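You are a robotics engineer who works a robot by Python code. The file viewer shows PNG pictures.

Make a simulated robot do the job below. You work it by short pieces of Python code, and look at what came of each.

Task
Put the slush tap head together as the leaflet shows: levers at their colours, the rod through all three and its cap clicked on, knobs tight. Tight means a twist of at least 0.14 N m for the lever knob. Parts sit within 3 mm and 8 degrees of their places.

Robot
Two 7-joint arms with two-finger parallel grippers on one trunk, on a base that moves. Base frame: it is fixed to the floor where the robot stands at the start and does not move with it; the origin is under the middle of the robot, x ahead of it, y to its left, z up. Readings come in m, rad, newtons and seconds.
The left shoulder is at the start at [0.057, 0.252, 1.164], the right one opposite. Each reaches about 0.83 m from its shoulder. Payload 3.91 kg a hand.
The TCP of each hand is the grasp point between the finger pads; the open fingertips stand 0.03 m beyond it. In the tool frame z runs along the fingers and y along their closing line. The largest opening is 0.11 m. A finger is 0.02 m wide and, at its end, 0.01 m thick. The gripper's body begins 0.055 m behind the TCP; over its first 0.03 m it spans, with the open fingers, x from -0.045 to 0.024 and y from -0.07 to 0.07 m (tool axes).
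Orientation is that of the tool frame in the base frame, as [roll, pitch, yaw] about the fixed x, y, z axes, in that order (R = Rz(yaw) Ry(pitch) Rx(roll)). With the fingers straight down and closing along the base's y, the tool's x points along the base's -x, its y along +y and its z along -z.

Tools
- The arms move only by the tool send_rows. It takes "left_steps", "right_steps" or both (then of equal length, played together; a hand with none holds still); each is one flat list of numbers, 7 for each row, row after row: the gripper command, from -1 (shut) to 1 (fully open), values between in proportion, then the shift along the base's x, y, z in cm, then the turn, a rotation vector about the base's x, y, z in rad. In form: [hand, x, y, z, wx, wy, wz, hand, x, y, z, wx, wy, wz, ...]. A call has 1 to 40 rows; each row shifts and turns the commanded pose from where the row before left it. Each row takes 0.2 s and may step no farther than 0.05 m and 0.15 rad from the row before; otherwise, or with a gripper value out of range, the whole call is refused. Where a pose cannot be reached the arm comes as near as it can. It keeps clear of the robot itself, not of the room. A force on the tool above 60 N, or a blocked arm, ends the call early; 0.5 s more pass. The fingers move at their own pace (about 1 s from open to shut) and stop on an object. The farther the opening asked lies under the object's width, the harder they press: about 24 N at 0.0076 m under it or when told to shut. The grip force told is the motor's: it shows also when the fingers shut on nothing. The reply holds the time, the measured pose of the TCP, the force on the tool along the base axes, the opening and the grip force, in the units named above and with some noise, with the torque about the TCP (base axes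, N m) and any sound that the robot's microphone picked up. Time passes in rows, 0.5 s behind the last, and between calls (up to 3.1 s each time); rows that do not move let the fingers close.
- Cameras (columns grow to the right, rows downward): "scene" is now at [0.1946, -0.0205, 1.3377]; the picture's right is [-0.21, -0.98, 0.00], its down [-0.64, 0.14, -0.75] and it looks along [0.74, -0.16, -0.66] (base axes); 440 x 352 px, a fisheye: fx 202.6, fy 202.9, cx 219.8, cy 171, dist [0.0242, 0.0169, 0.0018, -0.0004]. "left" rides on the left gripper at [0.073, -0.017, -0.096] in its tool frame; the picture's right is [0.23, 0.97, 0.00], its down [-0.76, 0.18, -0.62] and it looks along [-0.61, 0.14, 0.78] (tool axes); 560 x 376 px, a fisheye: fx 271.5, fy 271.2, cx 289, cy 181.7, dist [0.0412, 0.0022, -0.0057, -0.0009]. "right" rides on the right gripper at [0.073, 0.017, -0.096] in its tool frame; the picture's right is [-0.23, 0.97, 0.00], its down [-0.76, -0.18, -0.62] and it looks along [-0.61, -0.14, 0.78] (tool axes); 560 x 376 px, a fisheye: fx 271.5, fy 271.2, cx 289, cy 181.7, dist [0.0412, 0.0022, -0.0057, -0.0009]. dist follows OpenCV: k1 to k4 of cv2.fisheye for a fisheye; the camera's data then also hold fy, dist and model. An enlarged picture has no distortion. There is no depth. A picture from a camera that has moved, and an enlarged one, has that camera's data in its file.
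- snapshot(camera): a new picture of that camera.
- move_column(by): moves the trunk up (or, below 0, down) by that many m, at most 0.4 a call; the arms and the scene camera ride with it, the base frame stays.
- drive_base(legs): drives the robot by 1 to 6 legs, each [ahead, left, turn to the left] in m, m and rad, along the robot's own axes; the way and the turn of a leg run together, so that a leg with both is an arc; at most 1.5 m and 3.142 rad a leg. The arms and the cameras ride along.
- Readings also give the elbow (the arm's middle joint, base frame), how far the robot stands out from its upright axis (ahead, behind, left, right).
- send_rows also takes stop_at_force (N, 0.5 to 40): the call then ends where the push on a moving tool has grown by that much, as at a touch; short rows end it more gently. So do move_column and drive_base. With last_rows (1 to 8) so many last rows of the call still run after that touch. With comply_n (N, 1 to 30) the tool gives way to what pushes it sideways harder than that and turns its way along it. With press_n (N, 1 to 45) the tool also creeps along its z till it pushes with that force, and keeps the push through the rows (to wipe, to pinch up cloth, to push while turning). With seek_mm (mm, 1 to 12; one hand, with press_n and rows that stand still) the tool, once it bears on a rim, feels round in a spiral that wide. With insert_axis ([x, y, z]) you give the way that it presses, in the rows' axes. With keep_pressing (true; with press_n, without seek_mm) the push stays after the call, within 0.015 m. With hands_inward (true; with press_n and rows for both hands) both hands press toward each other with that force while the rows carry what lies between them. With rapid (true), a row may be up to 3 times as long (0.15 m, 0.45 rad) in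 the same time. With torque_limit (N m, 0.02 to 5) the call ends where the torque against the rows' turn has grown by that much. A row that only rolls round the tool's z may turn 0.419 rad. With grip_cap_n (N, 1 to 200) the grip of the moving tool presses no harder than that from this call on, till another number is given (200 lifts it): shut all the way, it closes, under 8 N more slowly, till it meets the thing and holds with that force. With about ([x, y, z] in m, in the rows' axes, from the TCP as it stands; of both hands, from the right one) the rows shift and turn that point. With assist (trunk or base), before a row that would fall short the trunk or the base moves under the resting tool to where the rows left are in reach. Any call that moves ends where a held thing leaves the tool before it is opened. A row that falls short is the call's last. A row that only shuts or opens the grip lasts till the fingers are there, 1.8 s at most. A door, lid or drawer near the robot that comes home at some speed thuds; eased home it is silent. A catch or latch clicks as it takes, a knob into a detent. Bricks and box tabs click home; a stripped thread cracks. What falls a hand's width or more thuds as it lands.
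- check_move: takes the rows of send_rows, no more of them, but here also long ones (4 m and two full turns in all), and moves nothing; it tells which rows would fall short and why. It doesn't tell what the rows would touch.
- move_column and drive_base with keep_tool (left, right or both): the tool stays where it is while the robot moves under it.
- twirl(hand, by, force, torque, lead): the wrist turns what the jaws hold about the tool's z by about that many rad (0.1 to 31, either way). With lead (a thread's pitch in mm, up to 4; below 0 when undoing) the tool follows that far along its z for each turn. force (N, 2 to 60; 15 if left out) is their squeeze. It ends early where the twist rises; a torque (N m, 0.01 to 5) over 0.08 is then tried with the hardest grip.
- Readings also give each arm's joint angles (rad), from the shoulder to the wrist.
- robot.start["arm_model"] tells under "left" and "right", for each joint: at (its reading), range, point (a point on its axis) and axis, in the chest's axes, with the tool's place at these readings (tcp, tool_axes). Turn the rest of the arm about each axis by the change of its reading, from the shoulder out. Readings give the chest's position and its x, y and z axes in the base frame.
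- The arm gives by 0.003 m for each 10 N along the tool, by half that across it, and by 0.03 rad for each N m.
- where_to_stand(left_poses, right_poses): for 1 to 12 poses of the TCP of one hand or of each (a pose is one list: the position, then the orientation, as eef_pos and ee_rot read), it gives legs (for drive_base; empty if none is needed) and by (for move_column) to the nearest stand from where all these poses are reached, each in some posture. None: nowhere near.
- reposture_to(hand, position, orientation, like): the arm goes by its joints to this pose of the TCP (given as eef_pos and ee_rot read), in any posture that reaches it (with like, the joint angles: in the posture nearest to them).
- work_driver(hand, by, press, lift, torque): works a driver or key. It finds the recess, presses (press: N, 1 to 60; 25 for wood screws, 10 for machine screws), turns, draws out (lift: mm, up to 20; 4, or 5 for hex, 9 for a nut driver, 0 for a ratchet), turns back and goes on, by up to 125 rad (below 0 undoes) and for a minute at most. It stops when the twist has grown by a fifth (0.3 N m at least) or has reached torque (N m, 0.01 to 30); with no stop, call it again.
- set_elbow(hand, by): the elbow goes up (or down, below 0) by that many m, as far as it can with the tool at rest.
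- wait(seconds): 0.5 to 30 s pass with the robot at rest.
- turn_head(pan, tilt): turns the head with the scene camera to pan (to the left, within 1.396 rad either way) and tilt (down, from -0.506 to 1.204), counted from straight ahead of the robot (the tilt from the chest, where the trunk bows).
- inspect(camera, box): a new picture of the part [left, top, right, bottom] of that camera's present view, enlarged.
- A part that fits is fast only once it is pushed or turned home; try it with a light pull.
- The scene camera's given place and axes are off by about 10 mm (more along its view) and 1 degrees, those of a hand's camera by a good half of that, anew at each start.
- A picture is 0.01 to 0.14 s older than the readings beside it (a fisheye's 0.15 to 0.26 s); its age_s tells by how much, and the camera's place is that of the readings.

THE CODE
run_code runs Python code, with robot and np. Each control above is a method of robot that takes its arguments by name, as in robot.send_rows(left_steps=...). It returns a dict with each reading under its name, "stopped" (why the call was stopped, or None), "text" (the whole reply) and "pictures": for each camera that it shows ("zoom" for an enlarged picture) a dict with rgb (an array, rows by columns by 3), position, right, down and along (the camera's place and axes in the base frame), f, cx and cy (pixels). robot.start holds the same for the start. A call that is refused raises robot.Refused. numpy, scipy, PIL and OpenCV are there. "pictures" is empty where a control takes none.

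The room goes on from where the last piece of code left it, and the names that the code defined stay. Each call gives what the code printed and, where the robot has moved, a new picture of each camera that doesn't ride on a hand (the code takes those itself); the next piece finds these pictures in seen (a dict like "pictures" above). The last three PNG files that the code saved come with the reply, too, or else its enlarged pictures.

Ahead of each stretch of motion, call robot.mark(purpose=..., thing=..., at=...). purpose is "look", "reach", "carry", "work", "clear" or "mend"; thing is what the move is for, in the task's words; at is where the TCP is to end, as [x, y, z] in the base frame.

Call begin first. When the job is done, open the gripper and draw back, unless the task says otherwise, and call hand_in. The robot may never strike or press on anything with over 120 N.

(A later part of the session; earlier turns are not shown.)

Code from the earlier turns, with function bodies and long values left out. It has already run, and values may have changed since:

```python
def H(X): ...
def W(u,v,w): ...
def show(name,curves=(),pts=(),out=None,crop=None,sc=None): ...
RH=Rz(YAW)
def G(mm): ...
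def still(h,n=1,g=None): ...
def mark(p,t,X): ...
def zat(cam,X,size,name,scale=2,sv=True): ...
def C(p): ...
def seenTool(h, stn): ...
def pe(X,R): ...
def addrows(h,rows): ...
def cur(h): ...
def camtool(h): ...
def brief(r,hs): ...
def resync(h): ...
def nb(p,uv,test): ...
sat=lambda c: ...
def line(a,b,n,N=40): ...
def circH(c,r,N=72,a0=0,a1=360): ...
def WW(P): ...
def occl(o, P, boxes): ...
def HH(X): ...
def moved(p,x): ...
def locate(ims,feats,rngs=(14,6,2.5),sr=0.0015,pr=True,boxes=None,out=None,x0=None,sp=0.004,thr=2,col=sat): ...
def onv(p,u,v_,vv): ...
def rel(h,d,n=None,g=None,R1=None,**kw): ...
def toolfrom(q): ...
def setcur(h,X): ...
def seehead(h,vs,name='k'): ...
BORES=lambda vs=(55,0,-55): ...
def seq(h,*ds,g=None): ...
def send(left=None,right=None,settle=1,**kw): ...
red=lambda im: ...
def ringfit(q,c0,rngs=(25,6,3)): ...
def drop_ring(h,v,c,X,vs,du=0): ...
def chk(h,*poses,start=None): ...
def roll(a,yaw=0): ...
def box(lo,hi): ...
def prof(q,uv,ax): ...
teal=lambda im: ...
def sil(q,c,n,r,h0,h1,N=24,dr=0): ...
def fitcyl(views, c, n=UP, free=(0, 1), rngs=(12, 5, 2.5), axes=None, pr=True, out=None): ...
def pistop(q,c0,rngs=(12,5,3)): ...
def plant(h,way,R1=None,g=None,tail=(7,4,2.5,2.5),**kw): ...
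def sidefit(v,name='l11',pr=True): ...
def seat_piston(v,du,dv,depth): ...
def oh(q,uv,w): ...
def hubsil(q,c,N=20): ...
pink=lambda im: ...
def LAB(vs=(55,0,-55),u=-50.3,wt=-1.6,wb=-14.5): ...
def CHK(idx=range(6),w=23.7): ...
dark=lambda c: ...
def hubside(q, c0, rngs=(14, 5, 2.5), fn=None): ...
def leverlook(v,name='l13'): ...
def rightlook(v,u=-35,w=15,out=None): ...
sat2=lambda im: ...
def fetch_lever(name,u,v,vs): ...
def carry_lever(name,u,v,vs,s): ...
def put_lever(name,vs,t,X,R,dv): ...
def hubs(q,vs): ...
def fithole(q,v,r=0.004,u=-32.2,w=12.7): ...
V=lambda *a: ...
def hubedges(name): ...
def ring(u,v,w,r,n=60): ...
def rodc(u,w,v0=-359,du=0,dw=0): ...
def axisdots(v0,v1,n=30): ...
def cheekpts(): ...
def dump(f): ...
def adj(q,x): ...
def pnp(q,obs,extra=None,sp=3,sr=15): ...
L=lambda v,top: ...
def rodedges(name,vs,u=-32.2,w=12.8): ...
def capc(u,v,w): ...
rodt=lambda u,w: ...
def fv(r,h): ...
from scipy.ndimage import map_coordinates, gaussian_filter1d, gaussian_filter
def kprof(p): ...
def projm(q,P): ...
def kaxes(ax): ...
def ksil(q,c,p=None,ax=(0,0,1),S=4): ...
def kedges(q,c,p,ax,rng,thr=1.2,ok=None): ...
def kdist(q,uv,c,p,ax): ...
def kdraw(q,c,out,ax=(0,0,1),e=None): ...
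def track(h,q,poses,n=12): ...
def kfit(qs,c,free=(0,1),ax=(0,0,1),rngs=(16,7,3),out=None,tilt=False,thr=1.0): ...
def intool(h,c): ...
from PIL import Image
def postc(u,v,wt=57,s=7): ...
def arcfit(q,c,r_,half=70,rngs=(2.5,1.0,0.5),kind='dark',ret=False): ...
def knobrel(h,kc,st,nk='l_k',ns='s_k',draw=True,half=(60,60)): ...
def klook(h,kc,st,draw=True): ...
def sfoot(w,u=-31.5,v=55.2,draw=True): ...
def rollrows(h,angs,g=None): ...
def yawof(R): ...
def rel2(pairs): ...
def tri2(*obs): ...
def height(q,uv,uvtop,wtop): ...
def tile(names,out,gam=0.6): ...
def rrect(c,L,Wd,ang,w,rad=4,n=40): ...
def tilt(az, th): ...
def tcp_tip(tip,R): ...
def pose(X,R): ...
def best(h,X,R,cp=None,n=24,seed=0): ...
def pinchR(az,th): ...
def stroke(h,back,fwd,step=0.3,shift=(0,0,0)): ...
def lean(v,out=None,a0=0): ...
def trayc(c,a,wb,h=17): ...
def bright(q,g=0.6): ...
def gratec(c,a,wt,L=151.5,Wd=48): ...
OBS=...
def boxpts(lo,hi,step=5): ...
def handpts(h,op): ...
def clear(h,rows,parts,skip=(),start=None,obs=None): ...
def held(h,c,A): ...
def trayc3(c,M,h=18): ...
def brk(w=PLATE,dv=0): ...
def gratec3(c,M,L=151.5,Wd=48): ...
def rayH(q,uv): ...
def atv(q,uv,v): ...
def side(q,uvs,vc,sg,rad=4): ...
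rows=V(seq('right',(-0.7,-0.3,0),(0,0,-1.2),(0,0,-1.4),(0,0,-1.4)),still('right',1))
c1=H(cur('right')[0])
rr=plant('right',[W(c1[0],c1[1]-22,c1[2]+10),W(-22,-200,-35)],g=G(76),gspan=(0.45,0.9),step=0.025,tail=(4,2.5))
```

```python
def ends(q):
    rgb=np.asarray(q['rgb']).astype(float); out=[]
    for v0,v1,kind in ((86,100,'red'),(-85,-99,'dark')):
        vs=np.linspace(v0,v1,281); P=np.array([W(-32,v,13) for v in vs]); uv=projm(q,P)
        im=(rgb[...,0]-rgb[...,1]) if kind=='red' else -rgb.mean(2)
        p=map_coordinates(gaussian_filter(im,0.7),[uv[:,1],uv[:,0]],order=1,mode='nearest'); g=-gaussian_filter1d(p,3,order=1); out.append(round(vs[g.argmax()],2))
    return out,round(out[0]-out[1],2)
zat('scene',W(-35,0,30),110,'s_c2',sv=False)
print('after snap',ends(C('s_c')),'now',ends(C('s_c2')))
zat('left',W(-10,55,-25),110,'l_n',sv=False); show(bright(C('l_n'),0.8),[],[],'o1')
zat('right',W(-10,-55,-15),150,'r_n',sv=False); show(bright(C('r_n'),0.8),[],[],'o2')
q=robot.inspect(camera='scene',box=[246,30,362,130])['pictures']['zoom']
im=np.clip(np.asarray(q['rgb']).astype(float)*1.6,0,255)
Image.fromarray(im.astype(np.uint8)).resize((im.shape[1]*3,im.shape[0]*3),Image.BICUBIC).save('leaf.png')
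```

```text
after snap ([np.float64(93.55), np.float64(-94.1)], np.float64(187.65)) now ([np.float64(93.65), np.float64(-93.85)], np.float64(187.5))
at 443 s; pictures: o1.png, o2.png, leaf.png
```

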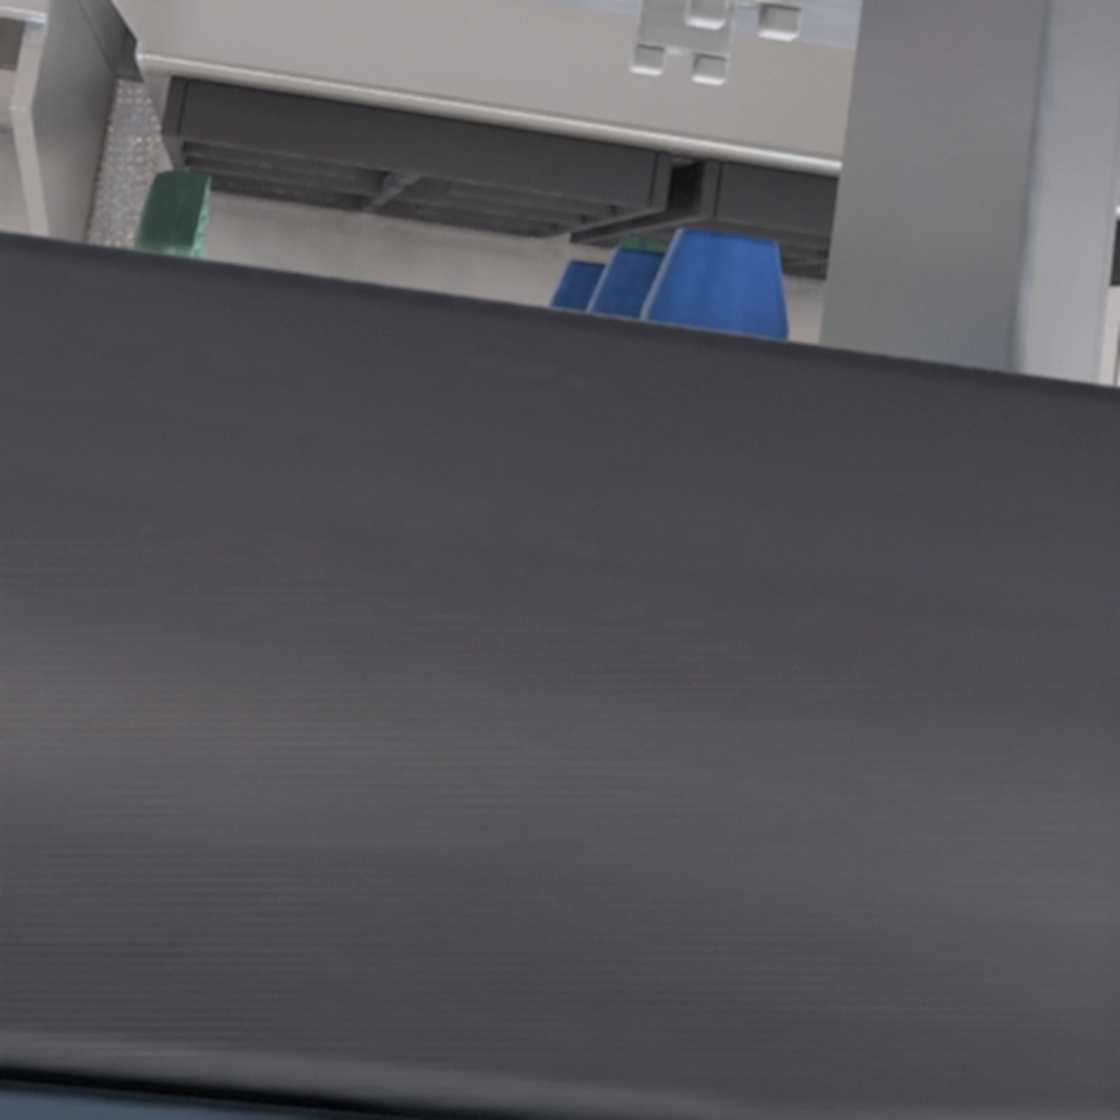

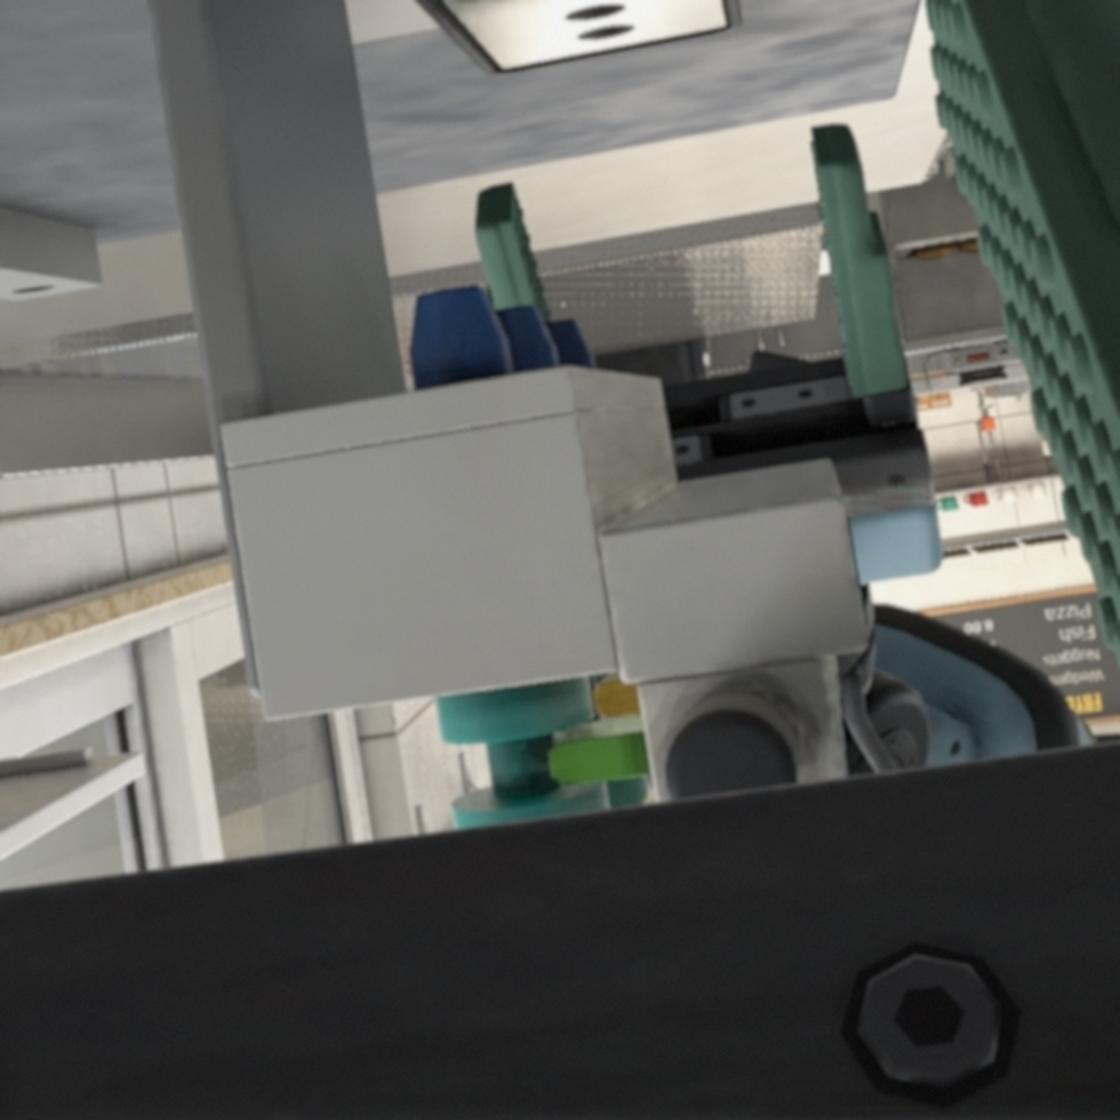

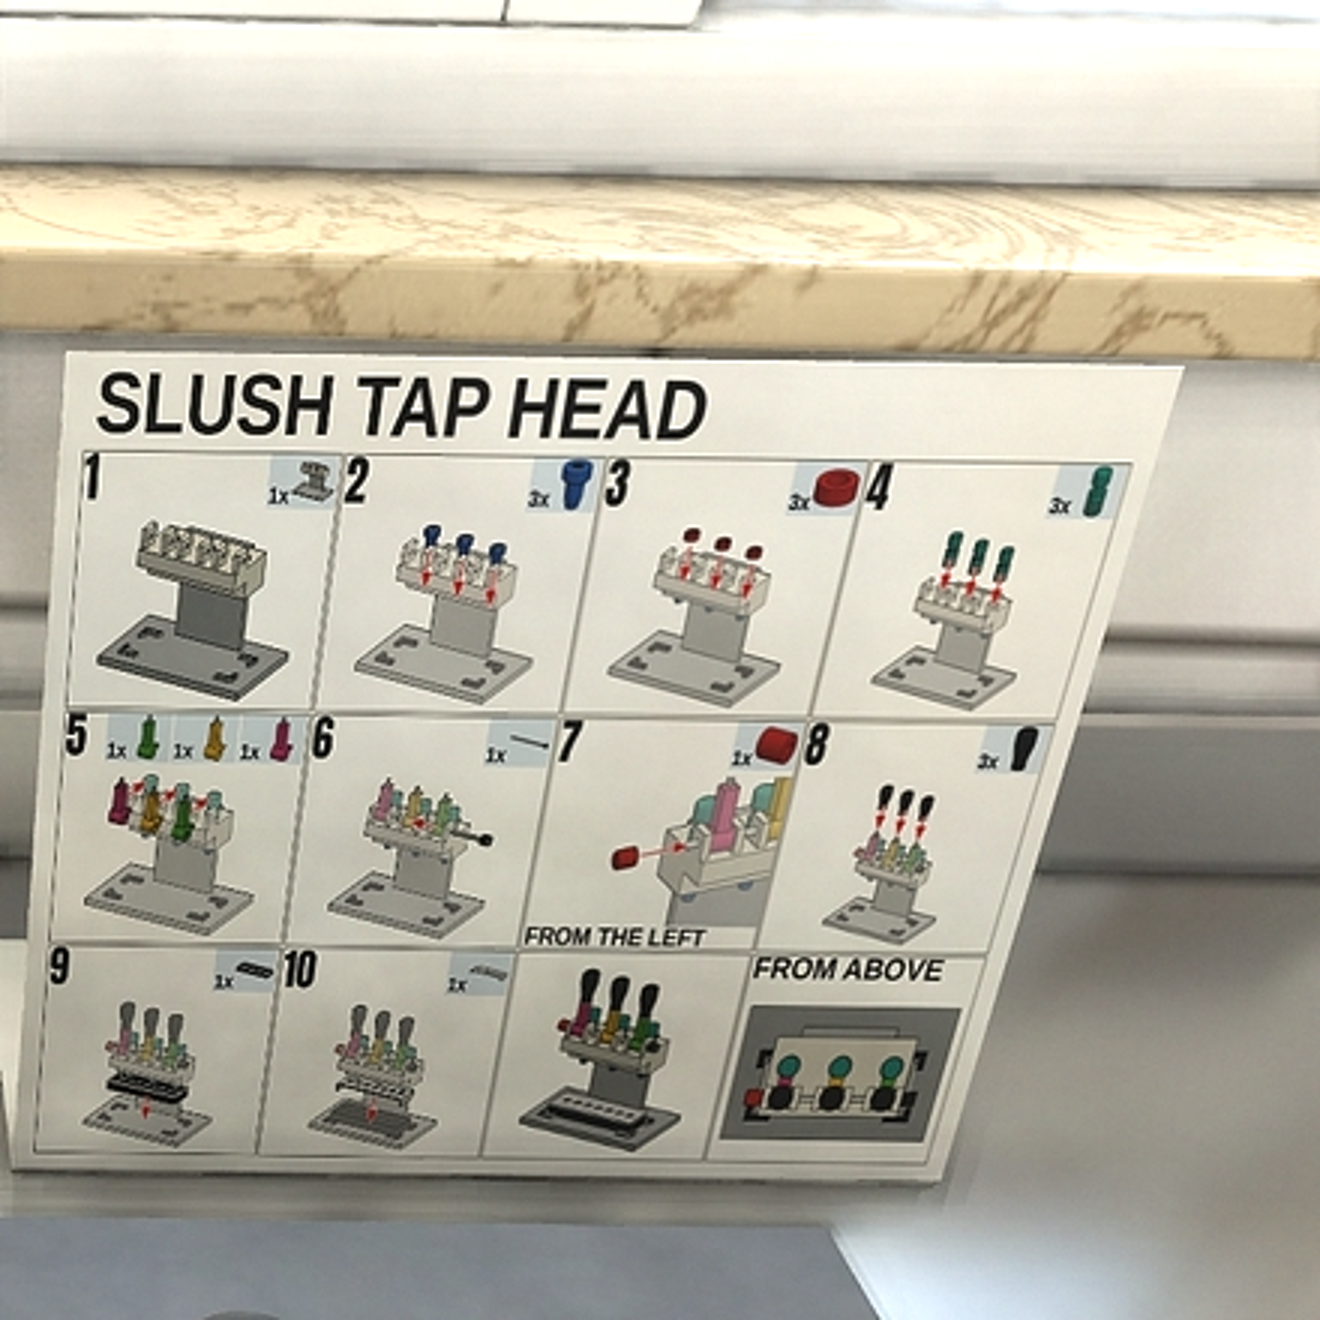

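Request:
hand_in()

```text
Handed in.
```

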